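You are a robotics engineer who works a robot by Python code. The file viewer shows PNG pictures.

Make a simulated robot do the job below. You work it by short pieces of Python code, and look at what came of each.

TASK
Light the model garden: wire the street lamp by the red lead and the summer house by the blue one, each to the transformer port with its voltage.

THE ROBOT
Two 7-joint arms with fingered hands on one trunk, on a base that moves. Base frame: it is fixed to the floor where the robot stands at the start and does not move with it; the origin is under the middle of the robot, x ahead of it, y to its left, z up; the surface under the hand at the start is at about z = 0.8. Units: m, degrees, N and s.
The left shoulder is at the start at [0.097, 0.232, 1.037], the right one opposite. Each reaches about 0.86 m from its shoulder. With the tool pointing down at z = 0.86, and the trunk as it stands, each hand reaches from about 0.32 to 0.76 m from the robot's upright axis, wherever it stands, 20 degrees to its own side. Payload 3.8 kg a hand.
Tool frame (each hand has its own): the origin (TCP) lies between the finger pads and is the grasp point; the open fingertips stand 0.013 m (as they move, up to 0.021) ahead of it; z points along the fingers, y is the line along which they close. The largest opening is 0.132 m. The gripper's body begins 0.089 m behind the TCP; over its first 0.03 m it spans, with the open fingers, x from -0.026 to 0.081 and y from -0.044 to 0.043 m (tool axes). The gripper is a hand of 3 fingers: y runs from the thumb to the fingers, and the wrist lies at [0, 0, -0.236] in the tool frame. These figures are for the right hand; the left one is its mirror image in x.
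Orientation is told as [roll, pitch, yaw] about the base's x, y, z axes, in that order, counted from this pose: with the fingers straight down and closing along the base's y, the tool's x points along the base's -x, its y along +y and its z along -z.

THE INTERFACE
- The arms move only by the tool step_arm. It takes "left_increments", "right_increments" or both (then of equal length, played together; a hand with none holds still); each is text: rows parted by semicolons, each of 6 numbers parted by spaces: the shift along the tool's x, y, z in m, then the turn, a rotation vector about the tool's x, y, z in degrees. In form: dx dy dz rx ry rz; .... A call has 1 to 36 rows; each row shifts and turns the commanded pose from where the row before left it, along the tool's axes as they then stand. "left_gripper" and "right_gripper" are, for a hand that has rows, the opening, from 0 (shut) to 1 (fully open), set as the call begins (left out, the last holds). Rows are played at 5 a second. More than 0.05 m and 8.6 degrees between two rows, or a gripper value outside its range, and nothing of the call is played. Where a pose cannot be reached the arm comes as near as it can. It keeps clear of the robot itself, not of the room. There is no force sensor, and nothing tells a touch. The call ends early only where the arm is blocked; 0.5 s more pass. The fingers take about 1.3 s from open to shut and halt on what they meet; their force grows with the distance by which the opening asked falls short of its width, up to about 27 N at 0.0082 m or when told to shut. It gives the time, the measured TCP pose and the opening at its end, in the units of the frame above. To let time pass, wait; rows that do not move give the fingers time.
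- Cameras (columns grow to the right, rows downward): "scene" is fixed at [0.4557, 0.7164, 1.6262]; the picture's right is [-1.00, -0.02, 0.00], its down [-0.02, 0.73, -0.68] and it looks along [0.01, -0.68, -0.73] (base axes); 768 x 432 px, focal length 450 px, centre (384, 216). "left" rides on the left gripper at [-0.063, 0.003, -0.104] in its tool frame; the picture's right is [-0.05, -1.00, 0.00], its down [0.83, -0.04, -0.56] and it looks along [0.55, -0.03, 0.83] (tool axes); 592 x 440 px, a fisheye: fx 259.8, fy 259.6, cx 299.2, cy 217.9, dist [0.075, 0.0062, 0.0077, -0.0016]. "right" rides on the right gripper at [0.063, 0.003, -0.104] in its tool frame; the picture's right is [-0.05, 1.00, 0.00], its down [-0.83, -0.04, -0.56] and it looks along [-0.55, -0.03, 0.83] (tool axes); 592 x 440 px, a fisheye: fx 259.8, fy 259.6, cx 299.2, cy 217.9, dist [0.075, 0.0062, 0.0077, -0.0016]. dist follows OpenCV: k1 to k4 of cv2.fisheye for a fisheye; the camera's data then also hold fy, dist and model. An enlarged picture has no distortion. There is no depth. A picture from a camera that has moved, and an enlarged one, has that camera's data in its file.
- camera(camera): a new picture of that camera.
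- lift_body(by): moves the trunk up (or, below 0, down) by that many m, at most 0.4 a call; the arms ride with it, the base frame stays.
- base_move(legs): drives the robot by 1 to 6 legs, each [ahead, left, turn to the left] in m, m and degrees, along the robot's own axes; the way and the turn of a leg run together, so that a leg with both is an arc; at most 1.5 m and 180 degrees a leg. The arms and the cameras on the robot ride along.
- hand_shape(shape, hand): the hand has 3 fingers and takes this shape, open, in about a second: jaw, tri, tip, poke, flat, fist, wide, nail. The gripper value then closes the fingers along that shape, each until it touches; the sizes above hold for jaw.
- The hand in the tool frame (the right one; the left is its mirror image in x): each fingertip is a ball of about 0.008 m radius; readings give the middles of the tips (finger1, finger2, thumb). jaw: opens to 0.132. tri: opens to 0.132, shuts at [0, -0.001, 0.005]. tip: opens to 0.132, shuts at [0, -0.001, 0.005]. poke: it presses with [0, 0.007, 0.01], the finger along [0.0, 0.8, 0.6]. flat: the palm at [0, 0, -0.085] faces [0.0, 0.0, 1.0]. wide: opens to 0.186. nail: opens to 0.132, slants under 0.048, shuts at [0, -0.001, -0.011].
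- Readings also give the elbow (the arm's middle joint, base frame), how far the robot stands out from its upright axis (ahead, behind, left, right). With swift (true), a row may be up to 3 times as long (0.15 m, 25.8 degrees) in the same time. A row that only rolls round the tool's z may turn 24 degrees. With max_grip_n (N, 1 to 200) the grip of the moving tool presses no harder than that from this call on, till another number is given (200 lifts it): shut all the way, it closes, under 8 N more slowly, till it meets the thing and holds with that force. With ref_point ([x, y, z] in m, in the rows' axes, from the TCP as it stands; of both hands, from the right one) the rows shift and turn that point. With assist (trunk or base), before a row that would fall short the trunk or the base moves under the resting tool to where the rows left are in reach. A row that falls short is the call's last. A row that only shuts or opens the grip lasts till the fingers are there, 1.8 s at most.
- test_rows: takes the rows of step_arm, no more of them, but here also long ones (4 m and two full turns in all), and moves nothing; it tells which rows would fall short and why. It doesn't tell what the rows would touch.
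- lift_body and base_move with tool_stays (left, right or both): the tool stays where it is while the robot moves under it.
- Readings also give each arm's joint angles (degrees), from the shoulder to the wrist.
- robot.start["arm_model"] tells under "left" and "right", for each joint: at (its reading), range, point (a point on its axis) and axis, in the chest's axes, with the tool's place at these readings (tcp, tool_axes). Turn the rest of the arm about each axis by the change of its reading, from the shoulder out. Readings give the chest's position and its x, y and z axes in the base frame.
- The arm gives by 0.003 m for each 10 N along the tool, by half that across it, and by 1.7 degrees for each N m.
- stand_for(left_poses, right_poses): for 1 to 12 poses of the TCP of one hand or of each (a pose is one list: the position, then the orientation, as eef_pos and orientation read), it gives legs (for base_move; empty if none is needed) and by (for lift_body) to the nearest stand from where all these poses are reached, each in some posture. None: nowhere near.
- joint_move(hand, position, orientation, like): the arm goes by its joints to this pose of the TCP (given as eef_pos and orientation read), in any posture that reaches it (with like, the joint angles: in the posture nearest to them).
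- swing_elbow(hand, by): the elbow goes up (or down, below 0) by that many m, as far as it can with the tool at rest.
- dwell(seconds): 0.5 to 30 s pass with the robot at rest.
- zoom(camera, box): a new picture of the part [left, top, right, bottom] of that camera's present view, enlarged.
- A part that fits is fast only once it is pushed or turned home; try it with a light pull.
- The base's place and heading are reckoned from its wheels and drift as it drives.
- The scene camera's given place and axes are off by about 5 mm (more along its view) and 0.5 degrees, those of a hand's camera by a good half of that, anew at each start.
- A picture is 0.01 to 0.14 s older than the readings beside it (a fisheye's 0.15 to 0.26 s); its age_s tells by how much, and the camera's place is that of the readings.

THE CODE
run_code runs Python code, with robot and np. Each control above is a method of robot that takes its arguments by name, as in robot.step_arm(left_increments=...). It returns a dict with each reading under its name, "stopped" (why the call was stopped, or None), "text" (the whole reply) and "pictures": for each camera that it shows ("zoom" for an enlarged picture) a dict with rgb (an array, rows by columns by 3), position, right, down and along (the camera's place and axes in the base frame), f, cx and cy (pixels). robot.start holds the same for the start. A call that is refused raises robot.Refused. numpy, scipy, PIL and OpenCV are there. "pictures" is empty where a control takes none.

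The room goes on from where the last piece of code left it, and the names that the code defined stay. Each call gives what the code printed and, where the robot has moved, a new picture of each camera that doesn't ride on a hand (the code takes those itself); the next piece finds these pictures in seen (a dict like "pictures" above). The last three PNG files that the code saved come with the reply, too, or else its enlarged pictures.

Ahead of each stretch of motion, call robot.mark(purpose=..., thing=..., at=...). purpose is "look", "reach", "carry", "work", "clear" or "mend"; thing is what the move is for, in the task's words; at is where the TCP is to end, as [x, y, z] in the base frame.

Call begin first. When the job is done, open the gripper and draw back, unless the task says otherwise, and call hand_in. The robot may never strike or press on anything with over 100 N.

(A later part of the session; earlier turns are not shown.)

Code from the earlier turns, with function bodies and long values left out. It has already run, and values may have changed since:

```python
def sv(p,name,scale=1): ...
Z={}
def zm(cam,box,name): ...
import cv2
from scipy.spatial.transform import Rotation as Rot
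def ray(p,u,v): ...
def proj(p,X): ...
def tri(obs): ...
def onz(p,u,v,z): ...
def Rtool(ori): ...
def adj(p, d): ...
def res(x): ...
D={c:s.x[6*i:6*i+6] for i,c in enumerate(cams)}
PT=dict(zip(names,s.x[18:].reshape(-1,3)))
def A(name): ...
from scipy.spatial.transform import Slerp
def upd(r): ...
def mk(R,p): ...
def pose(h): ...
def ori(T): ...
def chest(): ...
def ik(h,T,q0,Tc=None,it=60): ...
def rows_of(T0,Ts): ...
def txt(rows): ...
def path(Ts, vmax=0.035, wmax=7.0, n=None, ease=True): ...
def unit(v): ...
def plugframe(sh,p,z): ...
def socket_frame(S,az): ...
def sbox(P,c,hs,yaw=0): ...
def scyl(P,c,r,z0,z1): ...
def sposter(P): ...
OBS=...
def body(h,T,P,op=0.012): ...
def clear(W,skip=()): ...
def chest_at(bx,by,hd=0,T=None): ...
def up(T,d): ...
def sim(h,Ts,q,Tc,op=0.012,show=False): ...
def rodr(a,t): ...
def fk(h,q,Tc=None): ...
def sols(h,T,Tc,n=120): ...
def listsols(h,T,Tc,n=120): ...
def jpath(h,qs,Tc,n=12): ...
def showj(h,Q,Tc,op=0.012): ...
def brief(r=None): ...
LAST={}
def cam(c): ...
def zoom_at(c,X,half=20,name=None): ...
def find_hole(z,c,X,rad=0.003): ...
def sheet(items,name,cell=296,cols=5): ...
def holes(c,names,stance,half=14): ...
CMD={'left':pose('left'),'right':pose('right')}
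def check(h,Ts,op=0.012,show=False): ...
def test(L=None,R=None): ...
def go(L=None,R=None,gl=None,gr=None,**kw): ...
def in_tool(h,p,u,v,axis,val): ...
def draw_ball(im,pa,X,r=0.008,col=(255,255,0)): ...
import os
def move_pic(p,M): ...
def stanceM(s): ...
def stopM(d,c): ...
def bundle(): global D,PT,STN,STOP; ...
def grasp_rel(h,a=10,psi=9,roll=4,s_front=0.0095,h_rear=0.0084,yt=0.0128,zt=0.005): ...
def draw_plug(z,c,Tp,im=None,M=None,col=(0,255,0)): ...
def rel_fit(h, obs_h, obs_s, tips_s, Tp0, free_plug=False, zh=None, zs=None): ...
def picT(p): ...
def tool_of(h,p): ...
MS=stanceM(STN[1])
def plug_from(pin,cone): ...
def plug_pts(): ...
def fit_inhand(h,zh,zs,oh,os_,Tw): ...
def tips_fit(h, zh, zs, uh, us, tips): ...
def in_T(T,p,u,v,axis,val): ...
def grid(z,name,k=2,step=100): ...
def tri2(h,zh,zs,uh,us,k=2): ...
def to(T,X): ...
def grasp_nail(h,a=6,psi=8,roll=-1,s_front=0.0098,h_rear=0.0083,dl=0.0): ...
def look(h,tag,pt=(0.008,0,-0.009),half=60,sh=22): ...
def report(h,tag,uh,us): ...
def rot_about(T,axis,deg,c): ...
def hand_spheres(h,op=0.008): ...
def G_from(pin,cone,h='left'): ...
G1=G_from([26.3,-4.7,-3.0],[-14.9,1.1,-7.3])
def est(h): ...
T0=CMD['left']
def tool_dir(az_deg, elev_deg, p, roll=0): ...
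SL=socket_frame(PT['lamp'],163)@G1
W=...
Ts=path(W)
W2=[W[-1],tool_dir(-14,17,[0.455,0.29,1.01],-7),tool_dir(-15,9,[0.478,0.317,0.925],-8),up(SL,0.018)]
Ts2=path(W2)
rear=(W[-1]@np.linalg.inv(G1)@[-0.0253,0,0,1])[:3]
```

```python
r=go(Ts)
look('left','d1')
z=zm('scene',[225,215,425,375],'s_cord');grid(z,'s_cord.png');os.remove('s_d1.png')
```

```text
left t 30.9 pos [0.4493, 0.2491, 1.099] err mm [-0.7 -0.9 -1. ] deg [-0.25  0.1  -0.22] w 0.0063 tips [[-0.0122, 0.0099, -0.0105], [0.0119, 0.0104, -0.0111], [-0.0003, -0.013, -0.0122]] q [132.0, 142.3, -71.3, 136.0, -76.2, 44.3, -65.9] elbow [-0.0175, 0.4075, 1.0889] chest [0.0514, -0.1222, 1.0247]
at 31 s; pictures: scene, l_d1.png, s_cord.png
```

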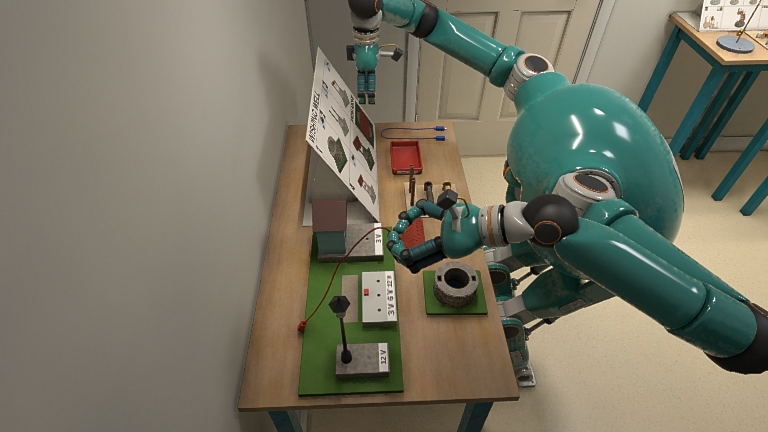

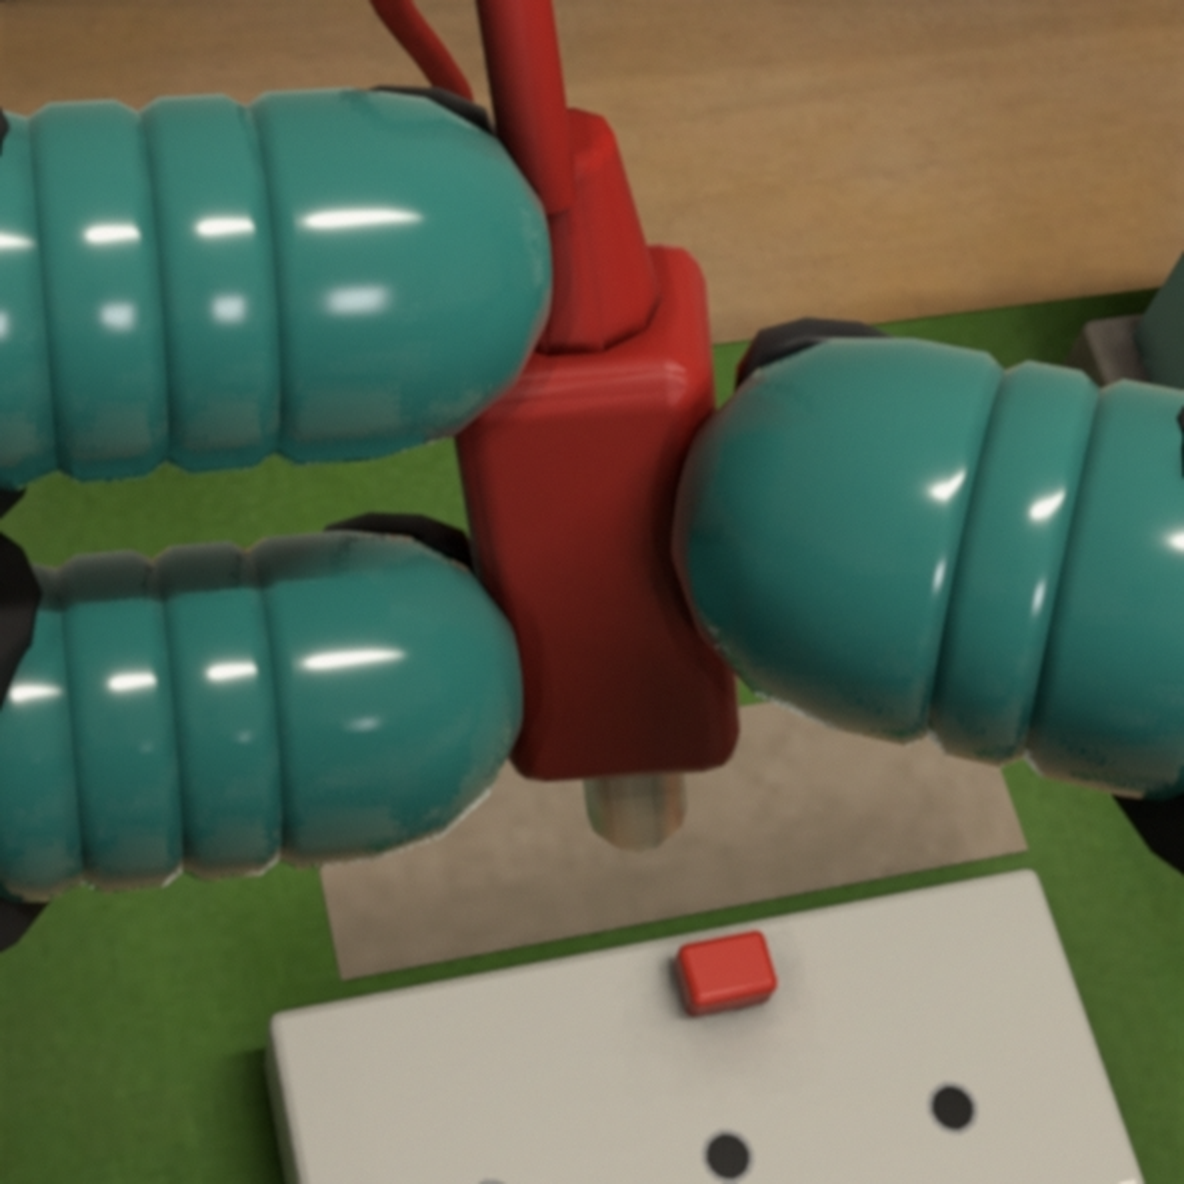

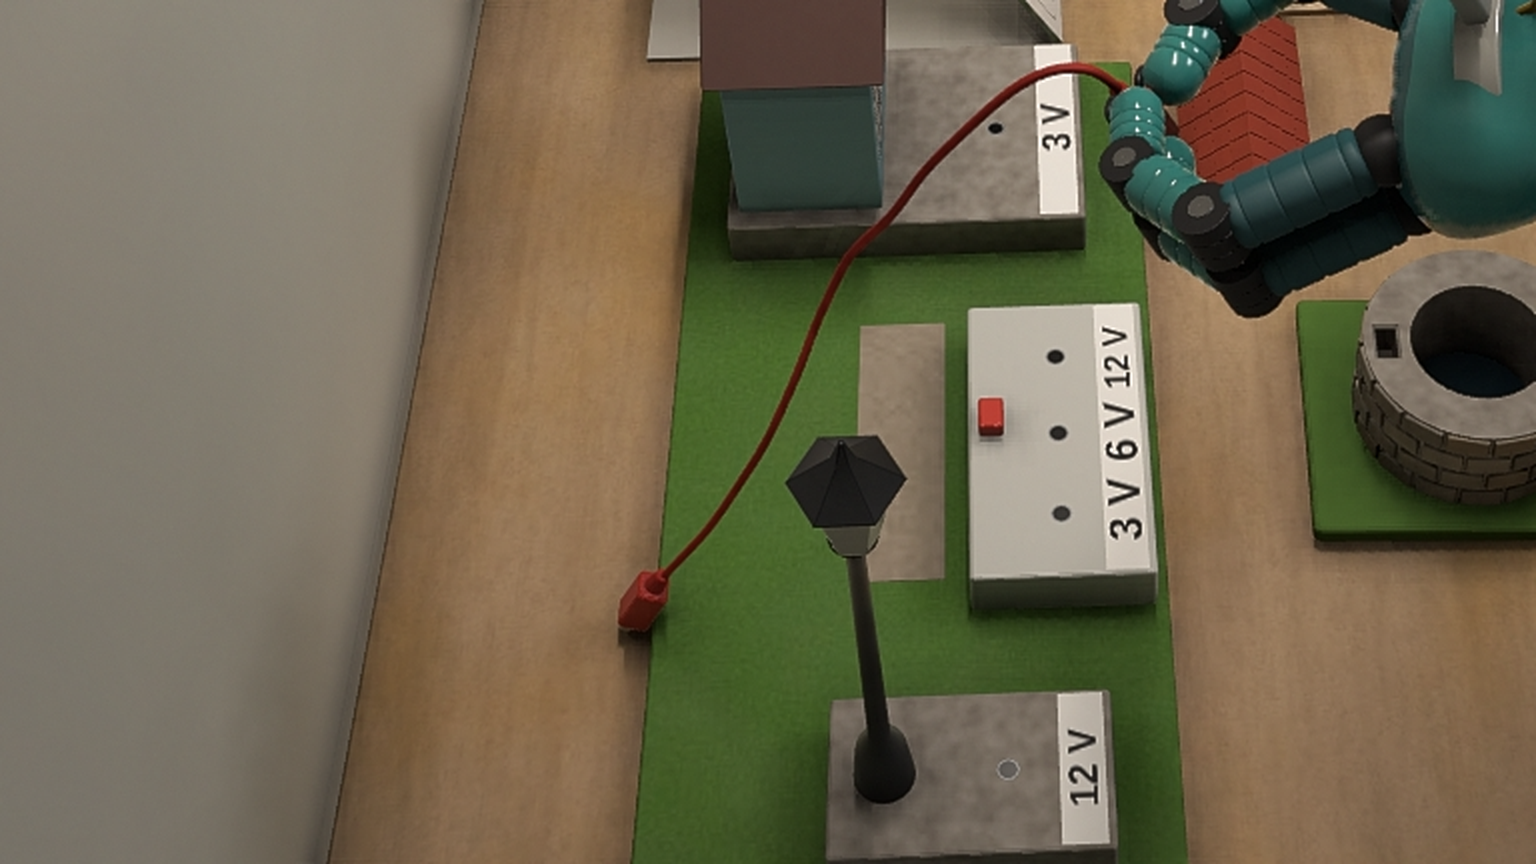

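```python
T0=CMD['left']
W=[T0,tool_dir(-16,22,[0.49,0.215,1.148],-6),tool_dir(-19,20,[0.54,0.178,1.160],-6)]
Ts=path(W,vmax=0.02);check('left',Ts,0.008)
if test(Ts):
    r=go(Ts)
    z=zm('scene',[225,185,425,375],'s_cord');grid(z,'s_cord.png')
    cam('left');sv(LAST['left'],'l.png',2)
```

```text
left n 10 sim [128. 118. -62. 125. -89.  46. -51.] 0.0 [0.1138 0.4211 1.1248] {'fing': ('lantern', 0.093), 'hand': ('lantern', 0.157), 'arm': ('well', 0.185)}
['every row is in reach']
left t 33.3 pos [0.5398, 0.1789, 1.1587] err mm [-0.2  0.9 -1.3] deg [ 0.15 -0.05  0.11] w 0.0063 tips [[-0.0122, 0.0099, -0.0105], [0.0119, 0.0104, -0.0111], [-0.0003, -0.013, -0.0122]] q [125.6, 117.6, -59.9, 124.7, -88.9, 46.4, -51.3] elbow [0.1116, 0.4202, 1.1251] chest [0.0515, -0.1222, 1.0247]
at 35 s; pictures: scene, s_cord.png, l.png
```

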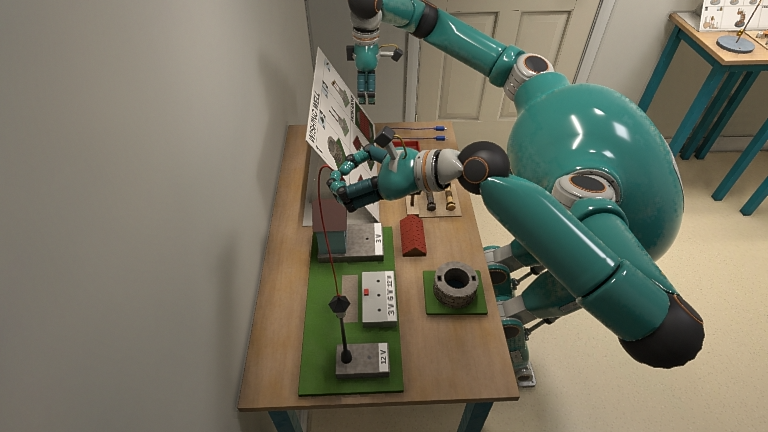

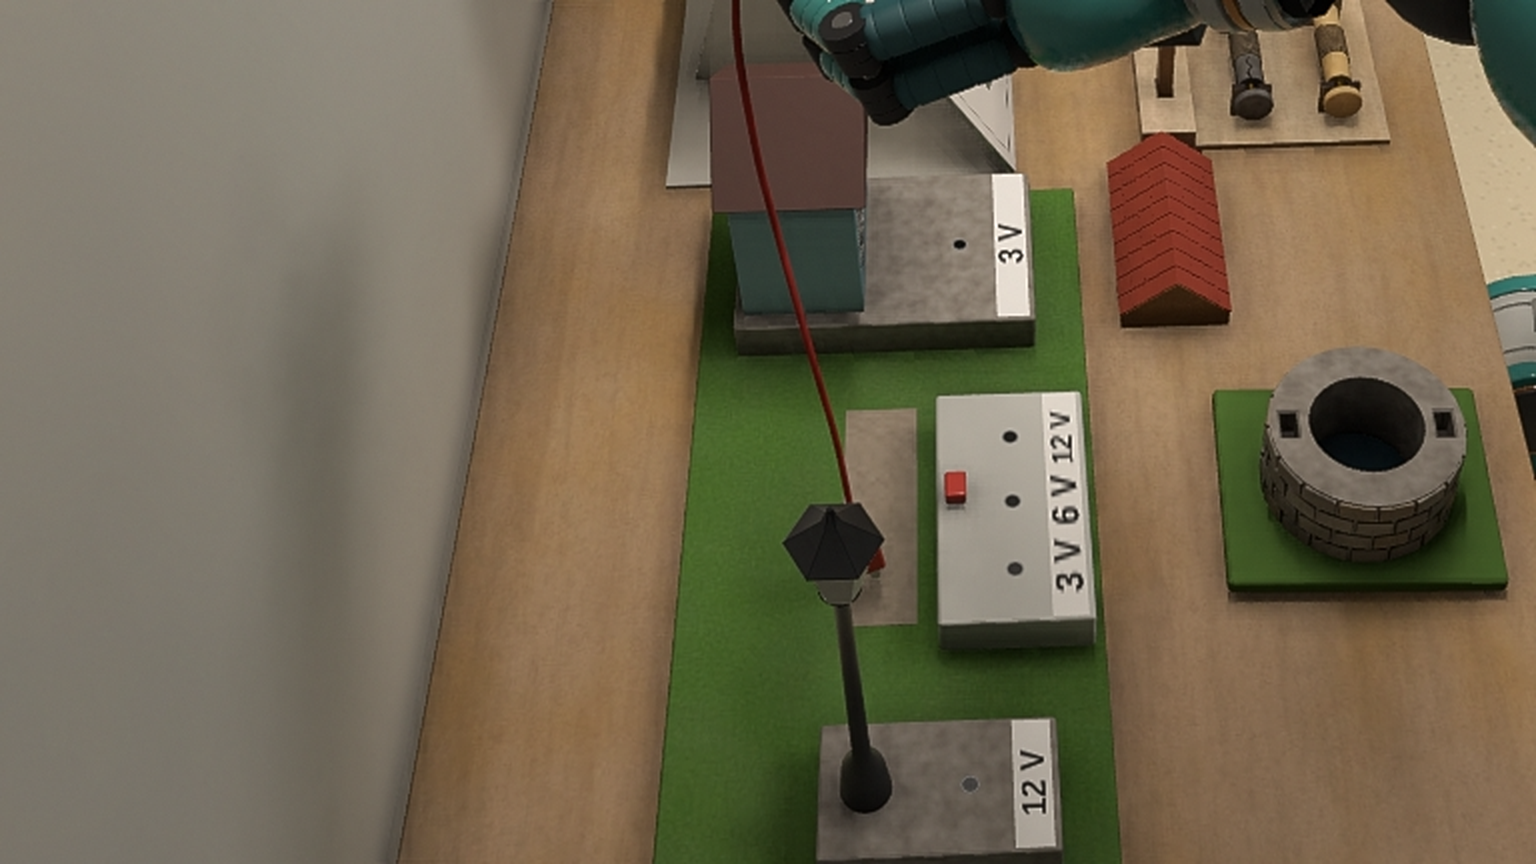

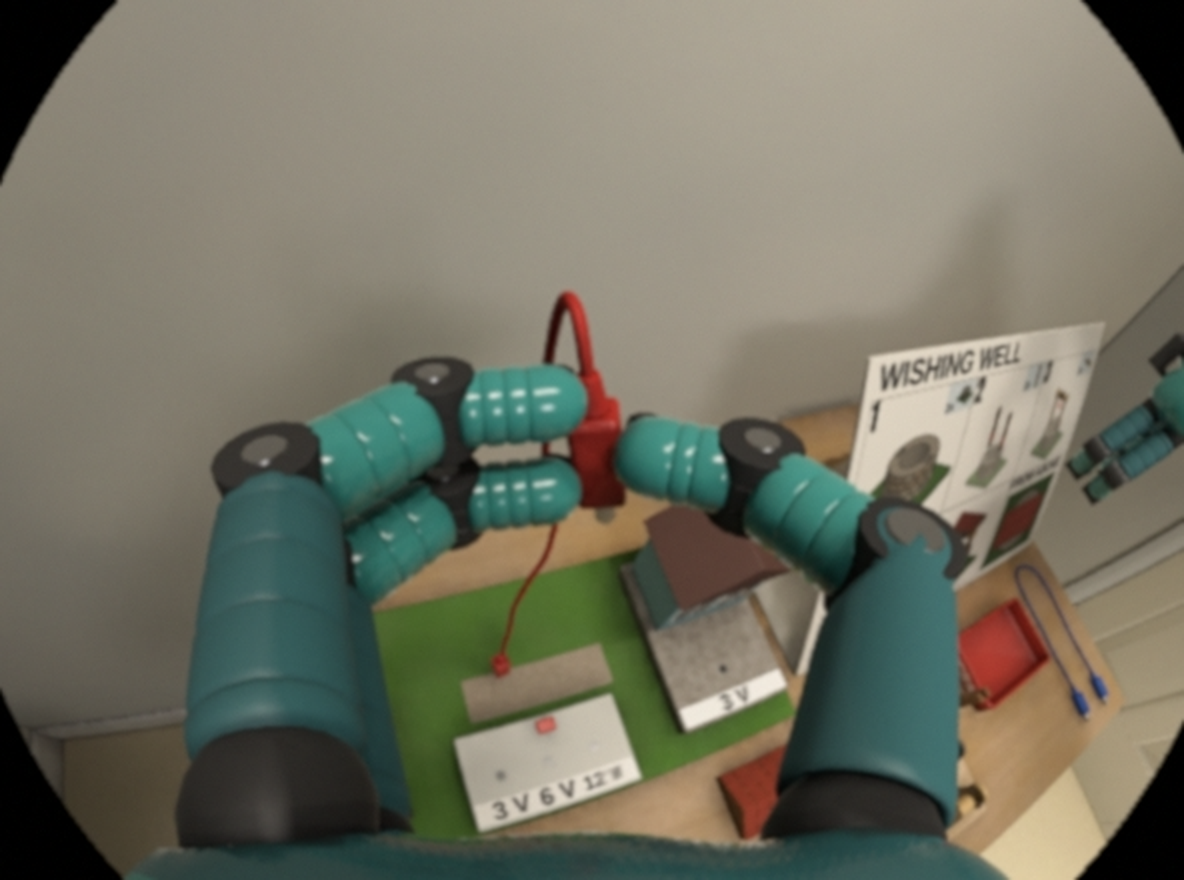

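```python
cam('scene');cam('left')
z=zoom_at('left',[0.545,0.205,0.83],30,'l_h');grid(z,'l_h.png')
z=zoom_at('scene',[0.55,0.205,0.84],30,'s_h');grid(z,'s_h.png')
```

```text
at 37 s; pictures: l_h.png, s_h.png
```

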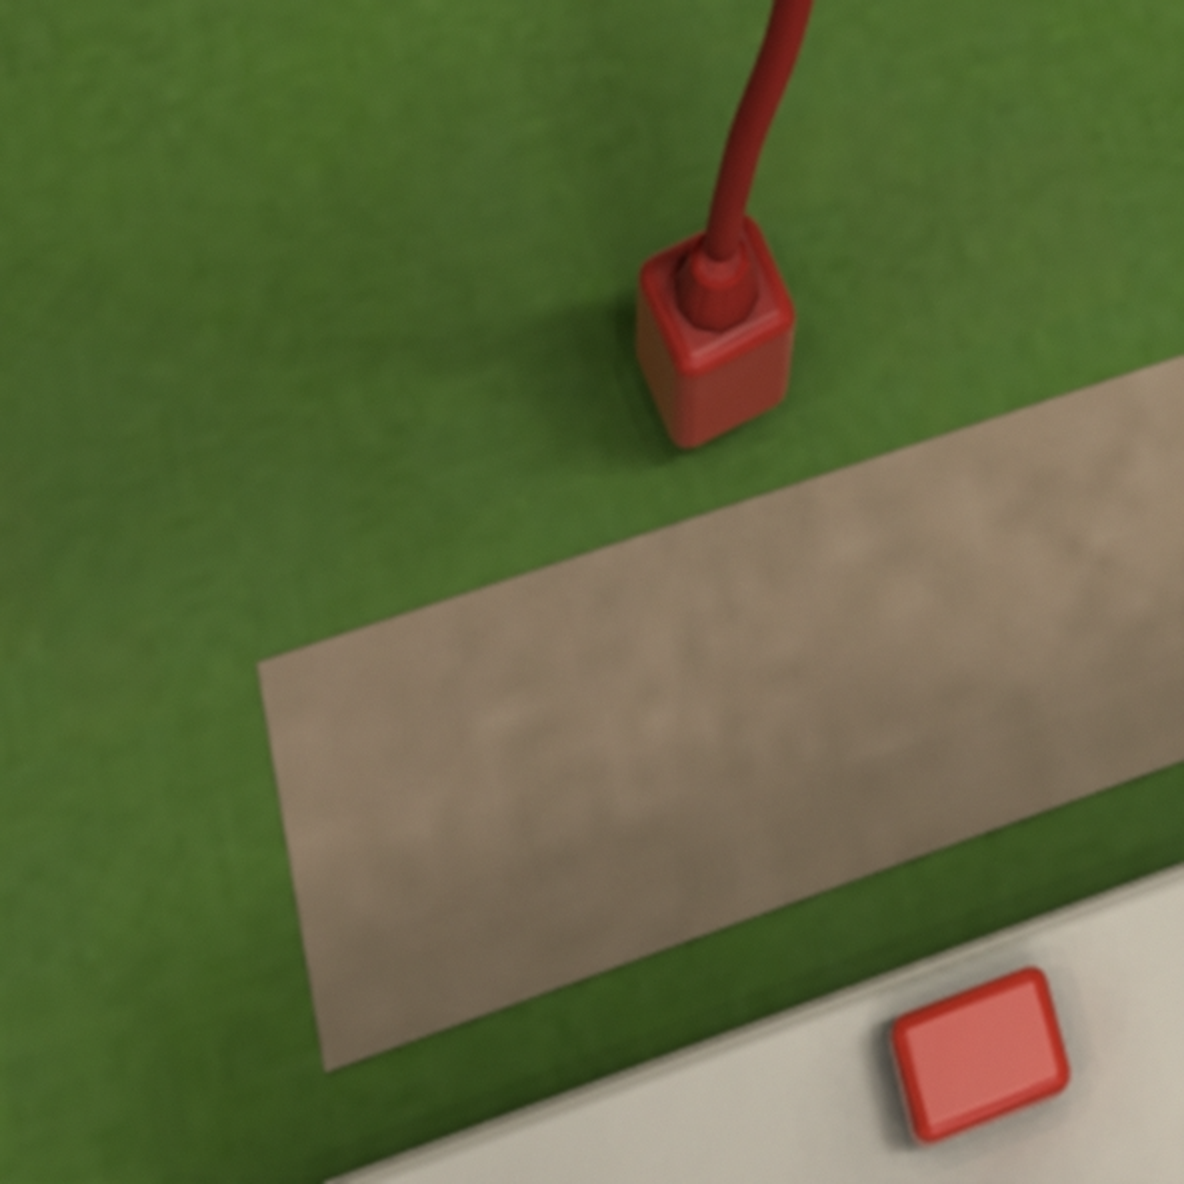

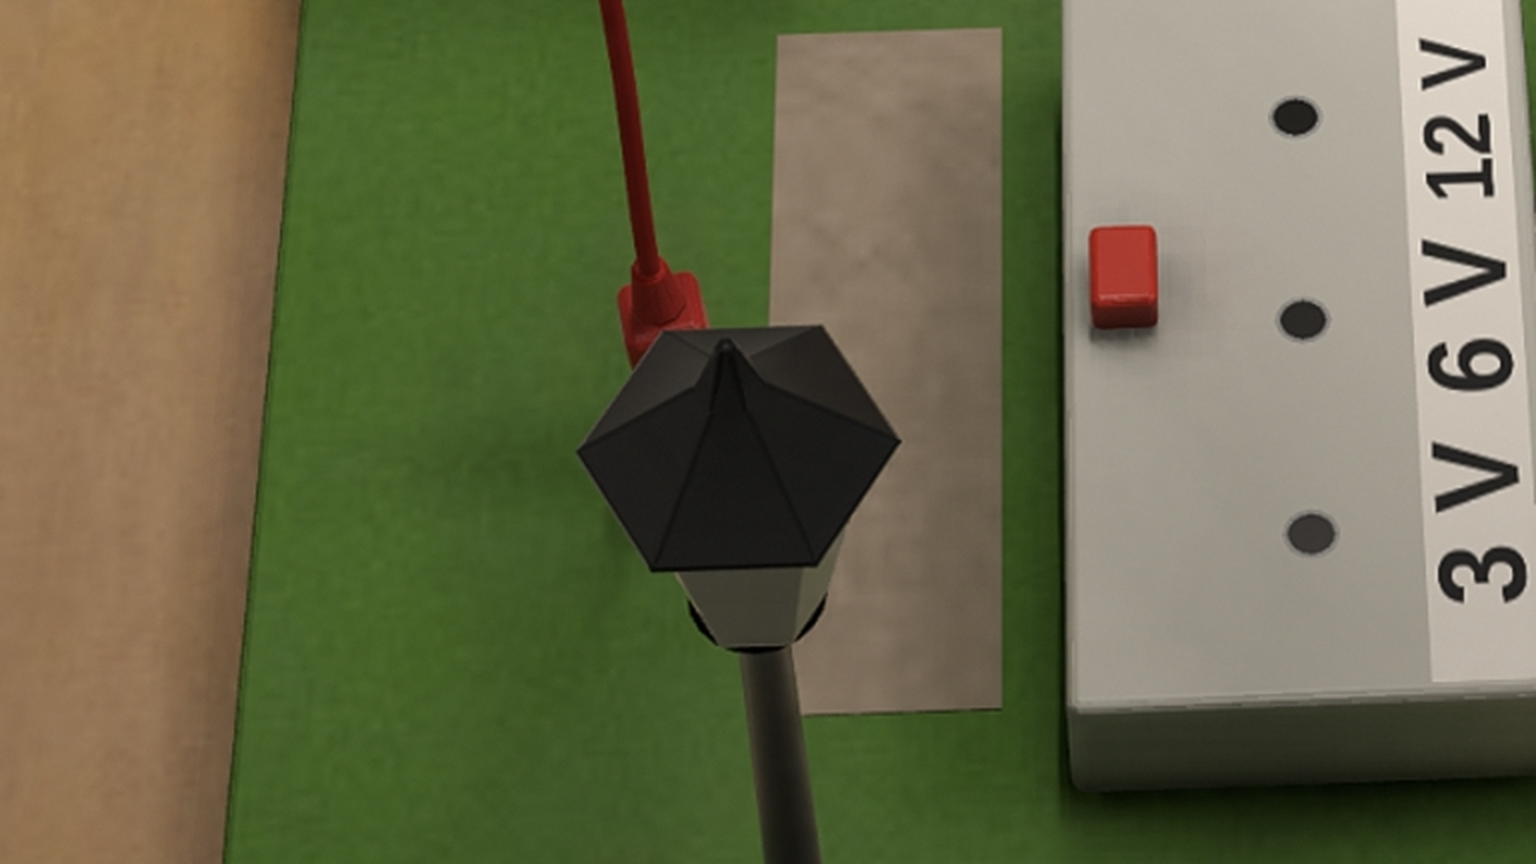

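```python
X,Tw=tri2('left',Z['l_h'],Z['s_h'],[(718,262)],[(648,268)]);print(X)
print('path corner',tri2('left',Z['l_h'],Z['s_h'],[(328,1071),(980,1050)],[(1001,709),(1123,262)])[0])
def redblob(z):
    a=z['rgb'].astype(int);m=((a[...,0]>1.9*a[...,1])&(a[...,0]>60)).astype(np.uint8)
    m=cv2.morphologyEx(m,cv2.MORPH_OPEN,np.ones((25,25),np.uint8));n,l,s,c=cv2.connectedComponentsWithStats(m);return [(c[i].round(),s[i,4]) for i in range(1,n)]
for i in range(5):
    z=zoom_at('left',[0.555,0.205,0.83],22);print(redblob(z))
```

```text
[[0.5642 0.1916 0.8584]]
path corner [[0.5134 0.2357 0.815 ]
 [0.4976 0.1811 0.8473]]
[(array([377., 224.]), np.int32(6079))]
[(array([378., 225.]), np.int32(5782)), (array([528., 584.]), np.int32(443))]
[(array([378., 226.]), np.int32(5740)), (array([538., 584.]), np.int32(375))]
[(array([377., 224.]), np.int32(6085))]
[(array([376., 223.]), np.int32(6279))]
at 37 s; pictures: 168_zoom.png, 169_zoom.png, 170_zoom.png
```

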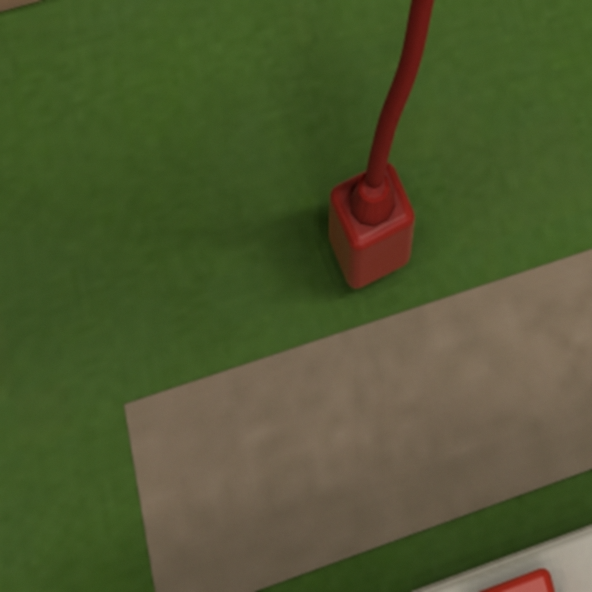

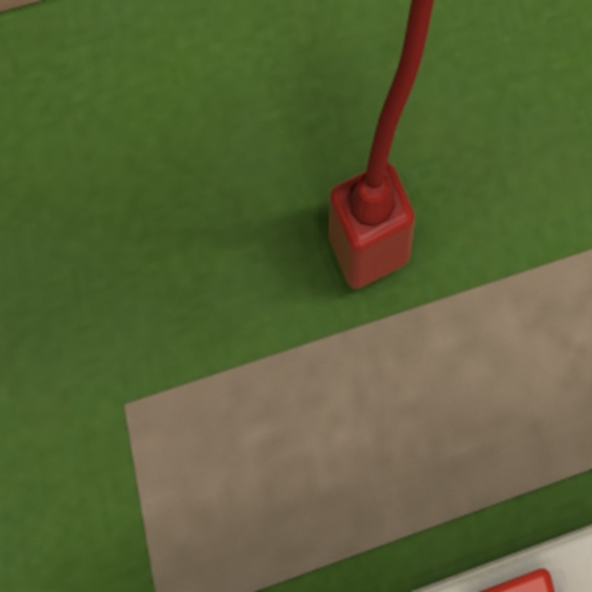

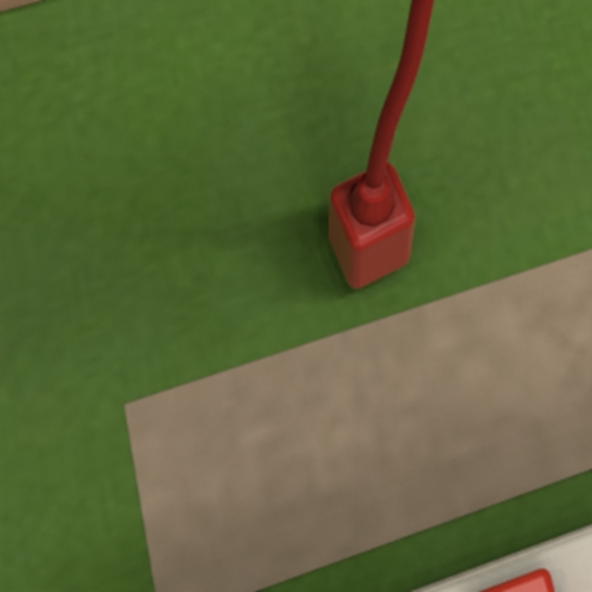

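```python
ph=move_pic(adj(Z['l_h'],D['left']),MS)
c=np.array([onz(ph,u/2,v/2,0.849) for u,v in[(640,266),(752,213),(797,318),(685,375)]]);print(c,c.mean(0))
print([np.degrees(np.arctan2(*(c[(i+1)%4]-c[i])[1::-1])).round() for i in range(4)],[np.linalg.norm(c[(i+1)%4]-c[i]).round(4) for i in range(4)])
print('lower corner',onz(ph,686/2,450/2,0.824),onz(ph,789/2,398/2,0.824))
def grasp_tri(h,b=40,s_front=0.0108,zt=-0.0125):
    # camera on the underside; pin toward the camera side of the tool
    sx=1 if h=='right' else -1;br=np.radians(b)
    p=np.array([sx*np.sin(br),0,np.cos(br)]);c=np.array([0,-0.002,zt])
    s_c=s_front+0.012*np.sin(br)
    return np.linalg.inv(plugframe(c+p*s_c,p,[0,0,1]))
GT=grasp_tri('right')
PR2=socket_frame([0.559,0.194,0.824],198)
Tg=PR2@GT;print(Tg[:3,3],ori(Tg),Tg[:3,2])
Tpre=Tg@mk(np.eye(3),[0,0,-0.05])
CMD['right']=MS@pose('right')
def between(Ta,Tb,f,p): return mk(Slerp([0,1],Rot.from_matrix([Ta[:3,:3],Tb[:3,:3]]))(f).as_matrix(),p)
W=[CMD['right'],between(CMD['right'],Tg,0.55,[0.465,-0.04,1.0]),between(CMD['right'],Tg,0.95,[0.495,0.135,0.93]),Tpre]
TsR=path(W,vmax=0.04);check('right',TsR,0.03,show=True);test(R=TsR+[Tg]);check('right',TsR+[Tg],0.03)
S12=socket_frame(PT['12V'],205)@GT;print([clear(b) for b in body('right',S12,np.zeros((7,3)))[:2]])
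```

```text
[[0.5648 0.1985 0.849 ]
 [0.567  0.1877 0.849 ]
 [0.5569 0.1854 0.849 ]
 [0.5545 0.1961 0.849 ]] [0.5608 0.1919 0.849 ]
[np.float64(-79.0), np.float64(-167.0), np.float64(103.0), np.float64(13.0)] [np.float64(0.0111), np.float64(0.0104), np.float64(0.0111), np.float64(0.0106)]
lower corner [0.5529 0.1963 0.824 ] [0.5551 0.1859 0.824 ]
[0.566  0.1984 0.8329] [  0. -40.  18.] [ 0.6113  0.1986 -0.766 ]
[ 0.5089 -0.2682  1.021 ] [ 128.   61.  -57.   92.  106. -115.  -24.] 0.0 [ 0.3735 -0.5006  1.124 ]
[ 0.5028 -0.2513  1.0207] [ 128.   59.  -56.   94.  106. -113.  -22.] 0.0 [ 0.3765 -0.4939  1.1254]
[ 0.4936 -0.2233  1.0198] [ 129.   57.  -56.   97.  105. -111.  -18.] 0.0 [ 0.3819 -0.4806  1.1281]
[ 0.4834 -0.1864  1.0175] [ 131.   53.  -57.  100.  103. -109.  -14.] 0.0 [ 0.3891 -0.4594  1.1318]
[ 0.4753 -0.149   1.0142] [ 132.   49.  -58.  102.  100. -107.  -10.] 0.0 [ 0.3958 -0.4343  1.1355]
[ 0.4695 -0.112   1.01  ] [ 134.   44.  -59.  102.   97. -105.   -7.] 0.0 [ 0.4007 -0.4068  1.1387]
[ 0.4661 -0.0754  1.0052] [ 135.   39.  -61.  101.   93. -103.   -5.] 0.0 [ 0.4035 -0.3779  1.1412]
[ 0.465  -0.0392  0.9999] [ 137.   34.  -63.  100.   88. -101.   -4.] 0.0 [ 0.4038 -0.3485  1.1427]
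[ 0.4667 -0.0023  0.992 ] [138.  29. -65.  97.  84. -98.  -3.] 0.0 [ 0.4019 -0.3178  1.1419]
[0.4711 0.0353 0.9801] [139.  23. -67.  93.  79. -96.  -4.] 0.0 [ 0.3981 -0.287   1.1377]
[0.4777 0.0719 0.9651] [139.  18. -70.  88.  75. -92.  -4.] 0.0 [ 0.3922 -0.2573  1.1304]
[0.486  0.1058 0.948 ] [139.  13. -73.  82.  70. -89.  -5.] 0.0 [ 0.3849 -0.2301  1.1206]
[0.4951 0.1354 0.9297] [139.   8. -75.  77.  66. -85.  -6.] 0.0 [ 0.3768 -0.2067  1.1088]
[0.5087 0.1599 0.9081] [138.   3. -77.  69.  64. -81.  -8.] 0.0 [ 0.3675 -0.1843  1.0932]
[0.5227 0.1762 0.8886] [136.  -1. -79.  62.  62. -78. -11.] 0.0 [ 0.3594 -0.1682  1.0788]
[0.5319 0.1851 0.8762] [135.  -3. -80.  57.  61. -75. -13.] 0.0 [ 0.3536 -0.1584  1.0692]
[0.5355 0.1885 0.8712] [135.  -4. -80.  55.  61. -74. -13.] 0.0 [ 0.351  -0.1546  1.0654]
right n 17 sim [135.  -4. -80.  55.  61. -74. -13.] 0.0 [ 0.351  -0.1546  1.0654] {'fing': ('button', 0.024), 'hand': ('trafo', 0.057), 'arm': ('posts', 0.105)}
['every row is in reach']
right n 18 sim [131. -10. -82.  41.  60. -68. -20.] 0.0 [ 0.3352 -0.134   1.0365] {'fing': ('button', 0.024), 'hand': ('trafo', 0.016), 'arm': ('posts', 0.08)}
[('trafo', 0.001), ('well', 0.021)]
at 37 s; pictures: scene
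```

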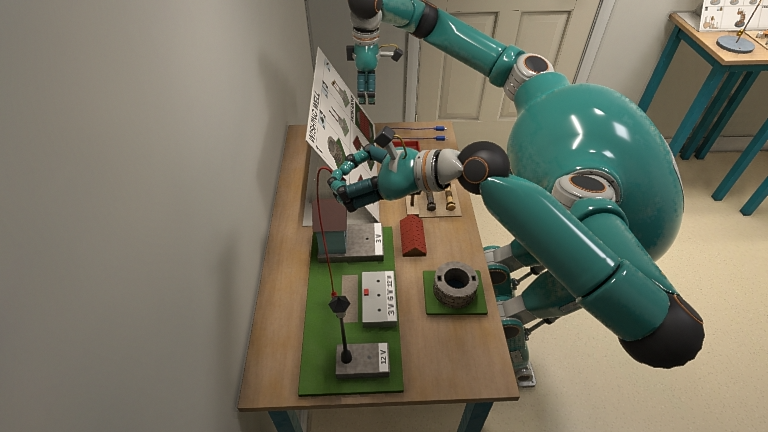

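```python
PR2=socket_frame([0.559,0.193,0.824],195);Tg=PR2@GT;Tpre=Tg@mk(np.eye(3),[0,0,-0.05])
W=[CMD['right'],between(CMD['right'],Tg,0.55,[0.465,-0.04,1.0]),between(CMD['right'],Tg,0.95,[0.495,0.137,0.93]),Tpre]
TsR=path(W,vmax=0.04)
robot.mark(purpose='reach',thing='second plug of the red lead',at=list(Tg[:3,3]))
r=go(R=TsR,gr=0.21)
cam('right');cam('left');cam('scene')
sv(LAST['right'],'r.png',2)
z=zoom_at('right',(pose('right')@[0.0,0,0.012,1])[:3],80,'r_t1');grid(z,'r_t1.png')
z=zoom_at('left',[0.55,0.19,0.85],34,'l_t1');grid(z,'l_t1.png')
```

```text
right t 40.7 pos [0.5353, 0.1883, 0.8725] err mm [ 0.1 -0.4  1.3] deg [ 0.22  0.06 -0.21] w 0.0266 tips [[0.012, 0.0231, -0.011], [-0.0123, 0.0225, -0.0115], [-0.0009, -0.0211, -0.0121]] q [139.3, -5.3, -86.1, 53.1, 68.0, -72.4, -9.7] elbow [0.3401, -0.1459, 1.0814] chest [0.0517, -0.1215, 1.0235]
at 41 s; pictures: scene, r.png, r_t1.png, l_t1.png
```

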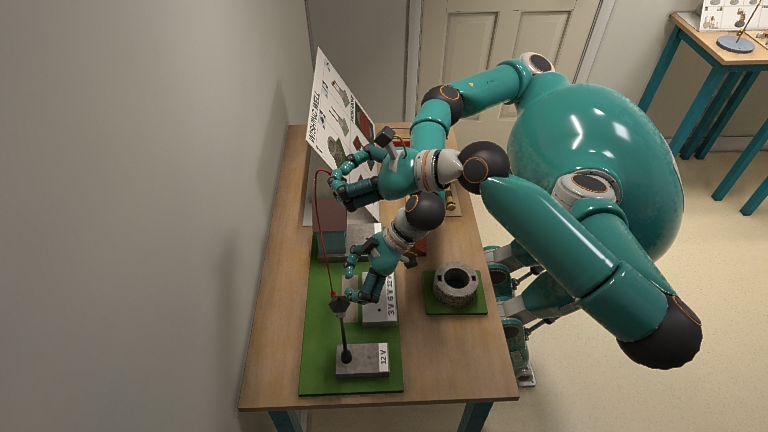

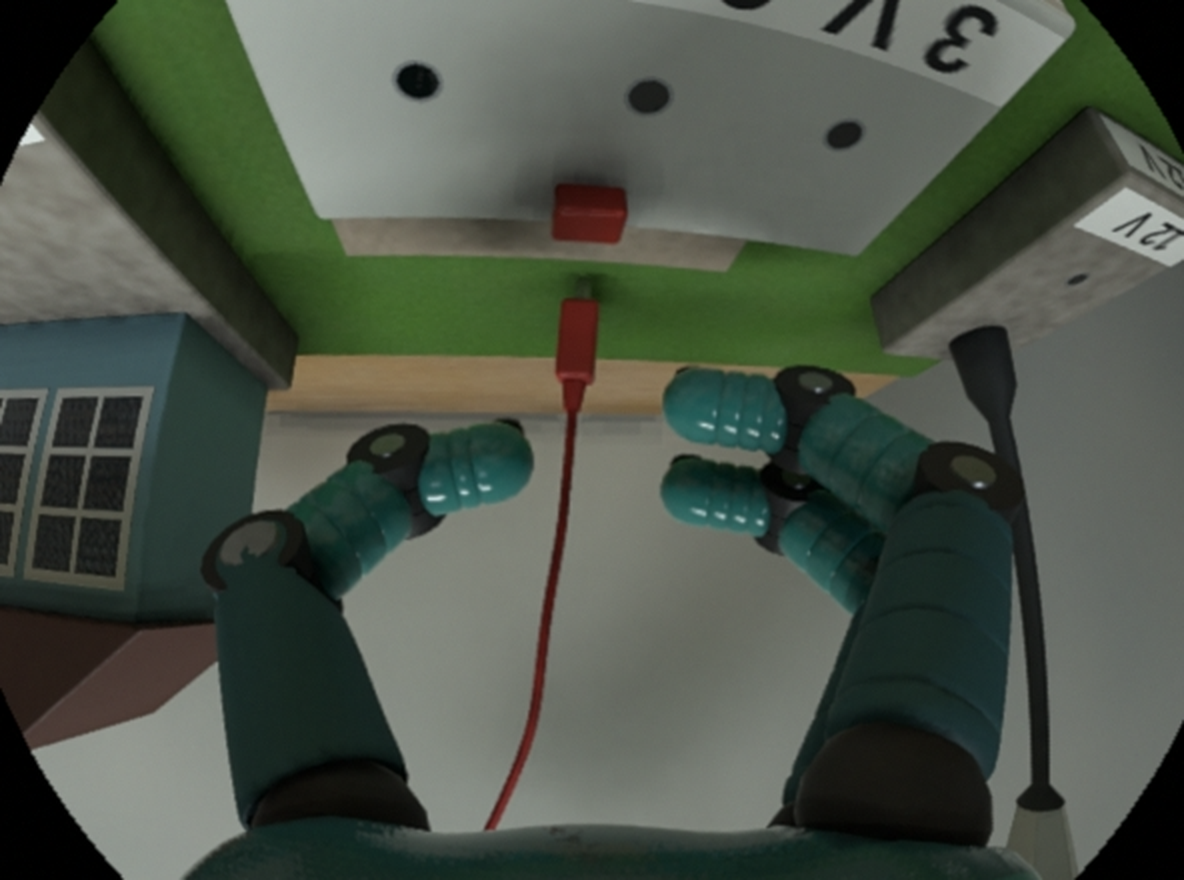

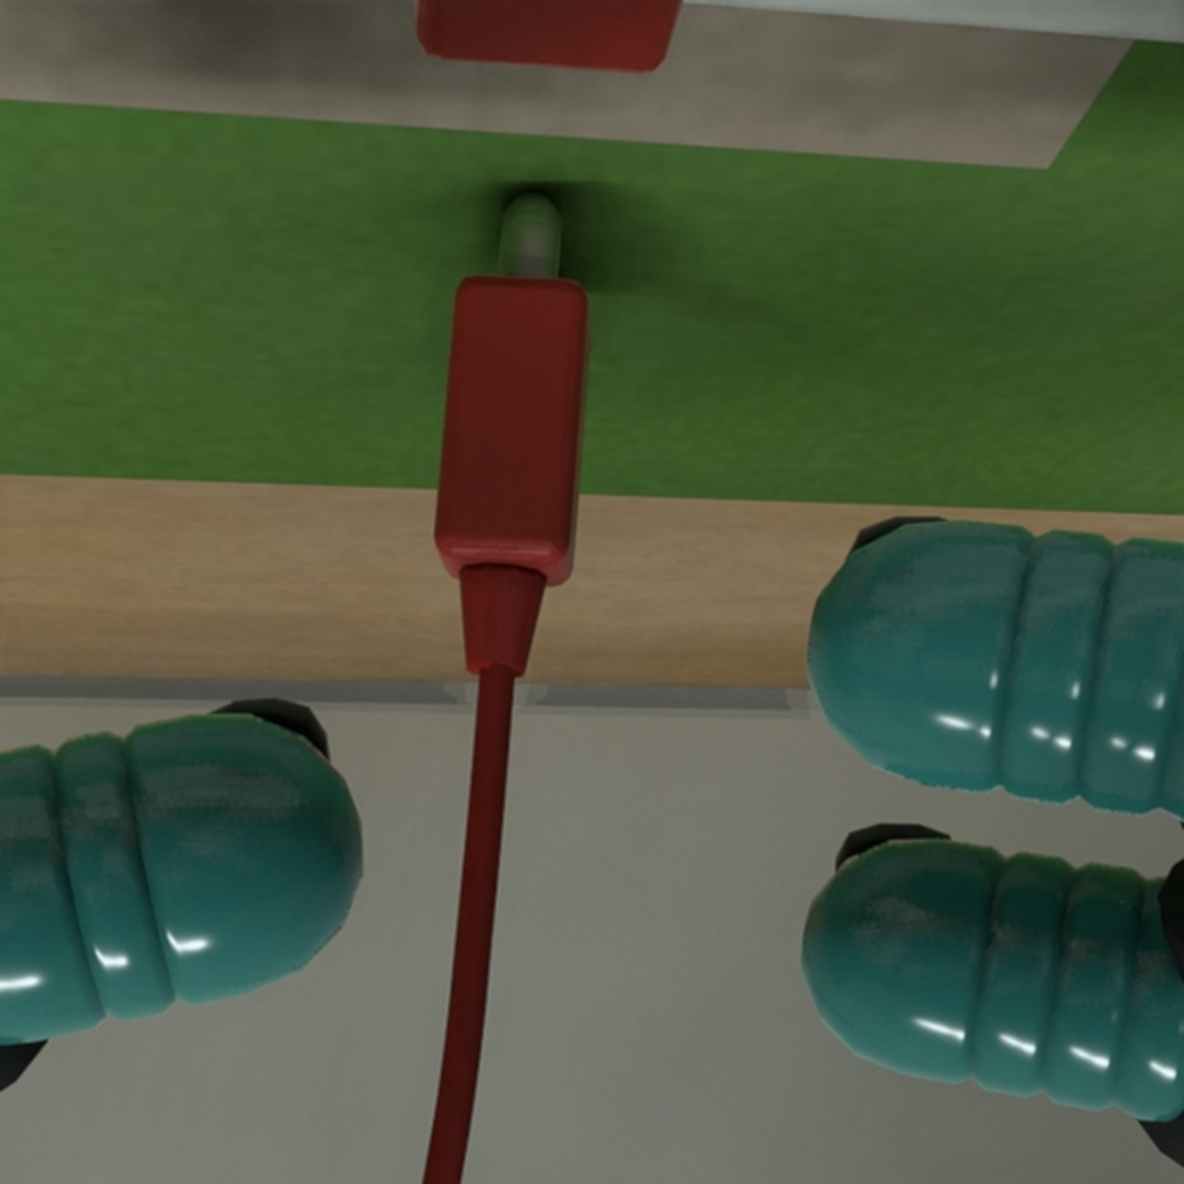

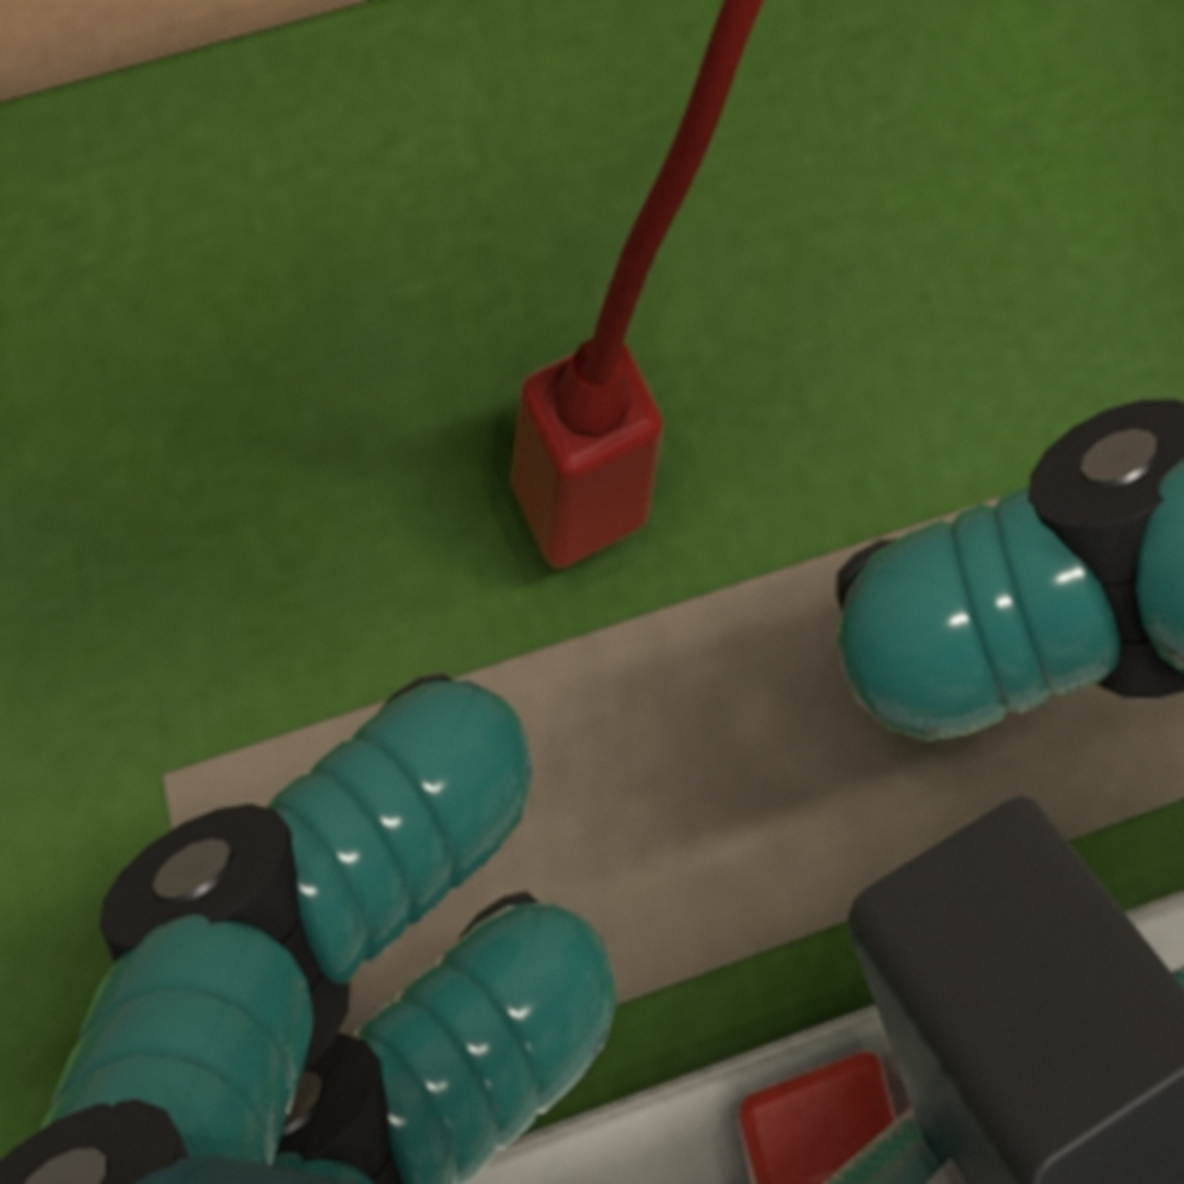

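```python
i1,o1=holes('right',['3V','6V','12V'],1,22)
i2,o2=holes('left',['house','3V'],1,10)
sheet(i1+i2,'h.png')
zr=Z['r_t1'];key3=tuple(np.round(zr['position'],4));Tr=tool_of('right',zr)
tipsR=np.array([[0.012,0.0225,-0.0118],[-0.012,0.0222,-0.012],[0,-0.0215,-0.0128]])
for f,uv in zip(tipsR,[(942,655),(925,960),(220,857)]): print(proj(adj(zr,D['right']),(Tr@np.r_[f,1])[:3])*2,uv)
```

```text
right 3V (array([241.722 , 351.3597]), np.float64(1.160514754551352), array([-35.0352,  31.6904]), np.float64(81.749092141096))
right 6V (array([251.1185, 353.7515]), np.float64(1.2378440068395653), array([-37.6281,  36.396 ]), np.float64(91.5884563968356))
right 12V (array([283.026 , 355.1256]), np.float64(1.298769591453457), array([-28.7437,  36.2563]), np.float64(92.223694866094))
left house (array([299.5929, 318.6096]), np.float64(1.133511230671543), array([ 4.6544, 26.9256]), np.float64(16.444674949626524))
left 3V (array([297.2985, 284.764 ]), np.float64(1.3253875369843136), array([-5.5699, -6.1434]), np.float64(19.894463234623426))
[985.0417 614.1178] (942, 655)
[956.1733 935.5671] (925, 960)
[267.5379 823.583 ] (220, 857)
at 41 s; pictures: h.png
```

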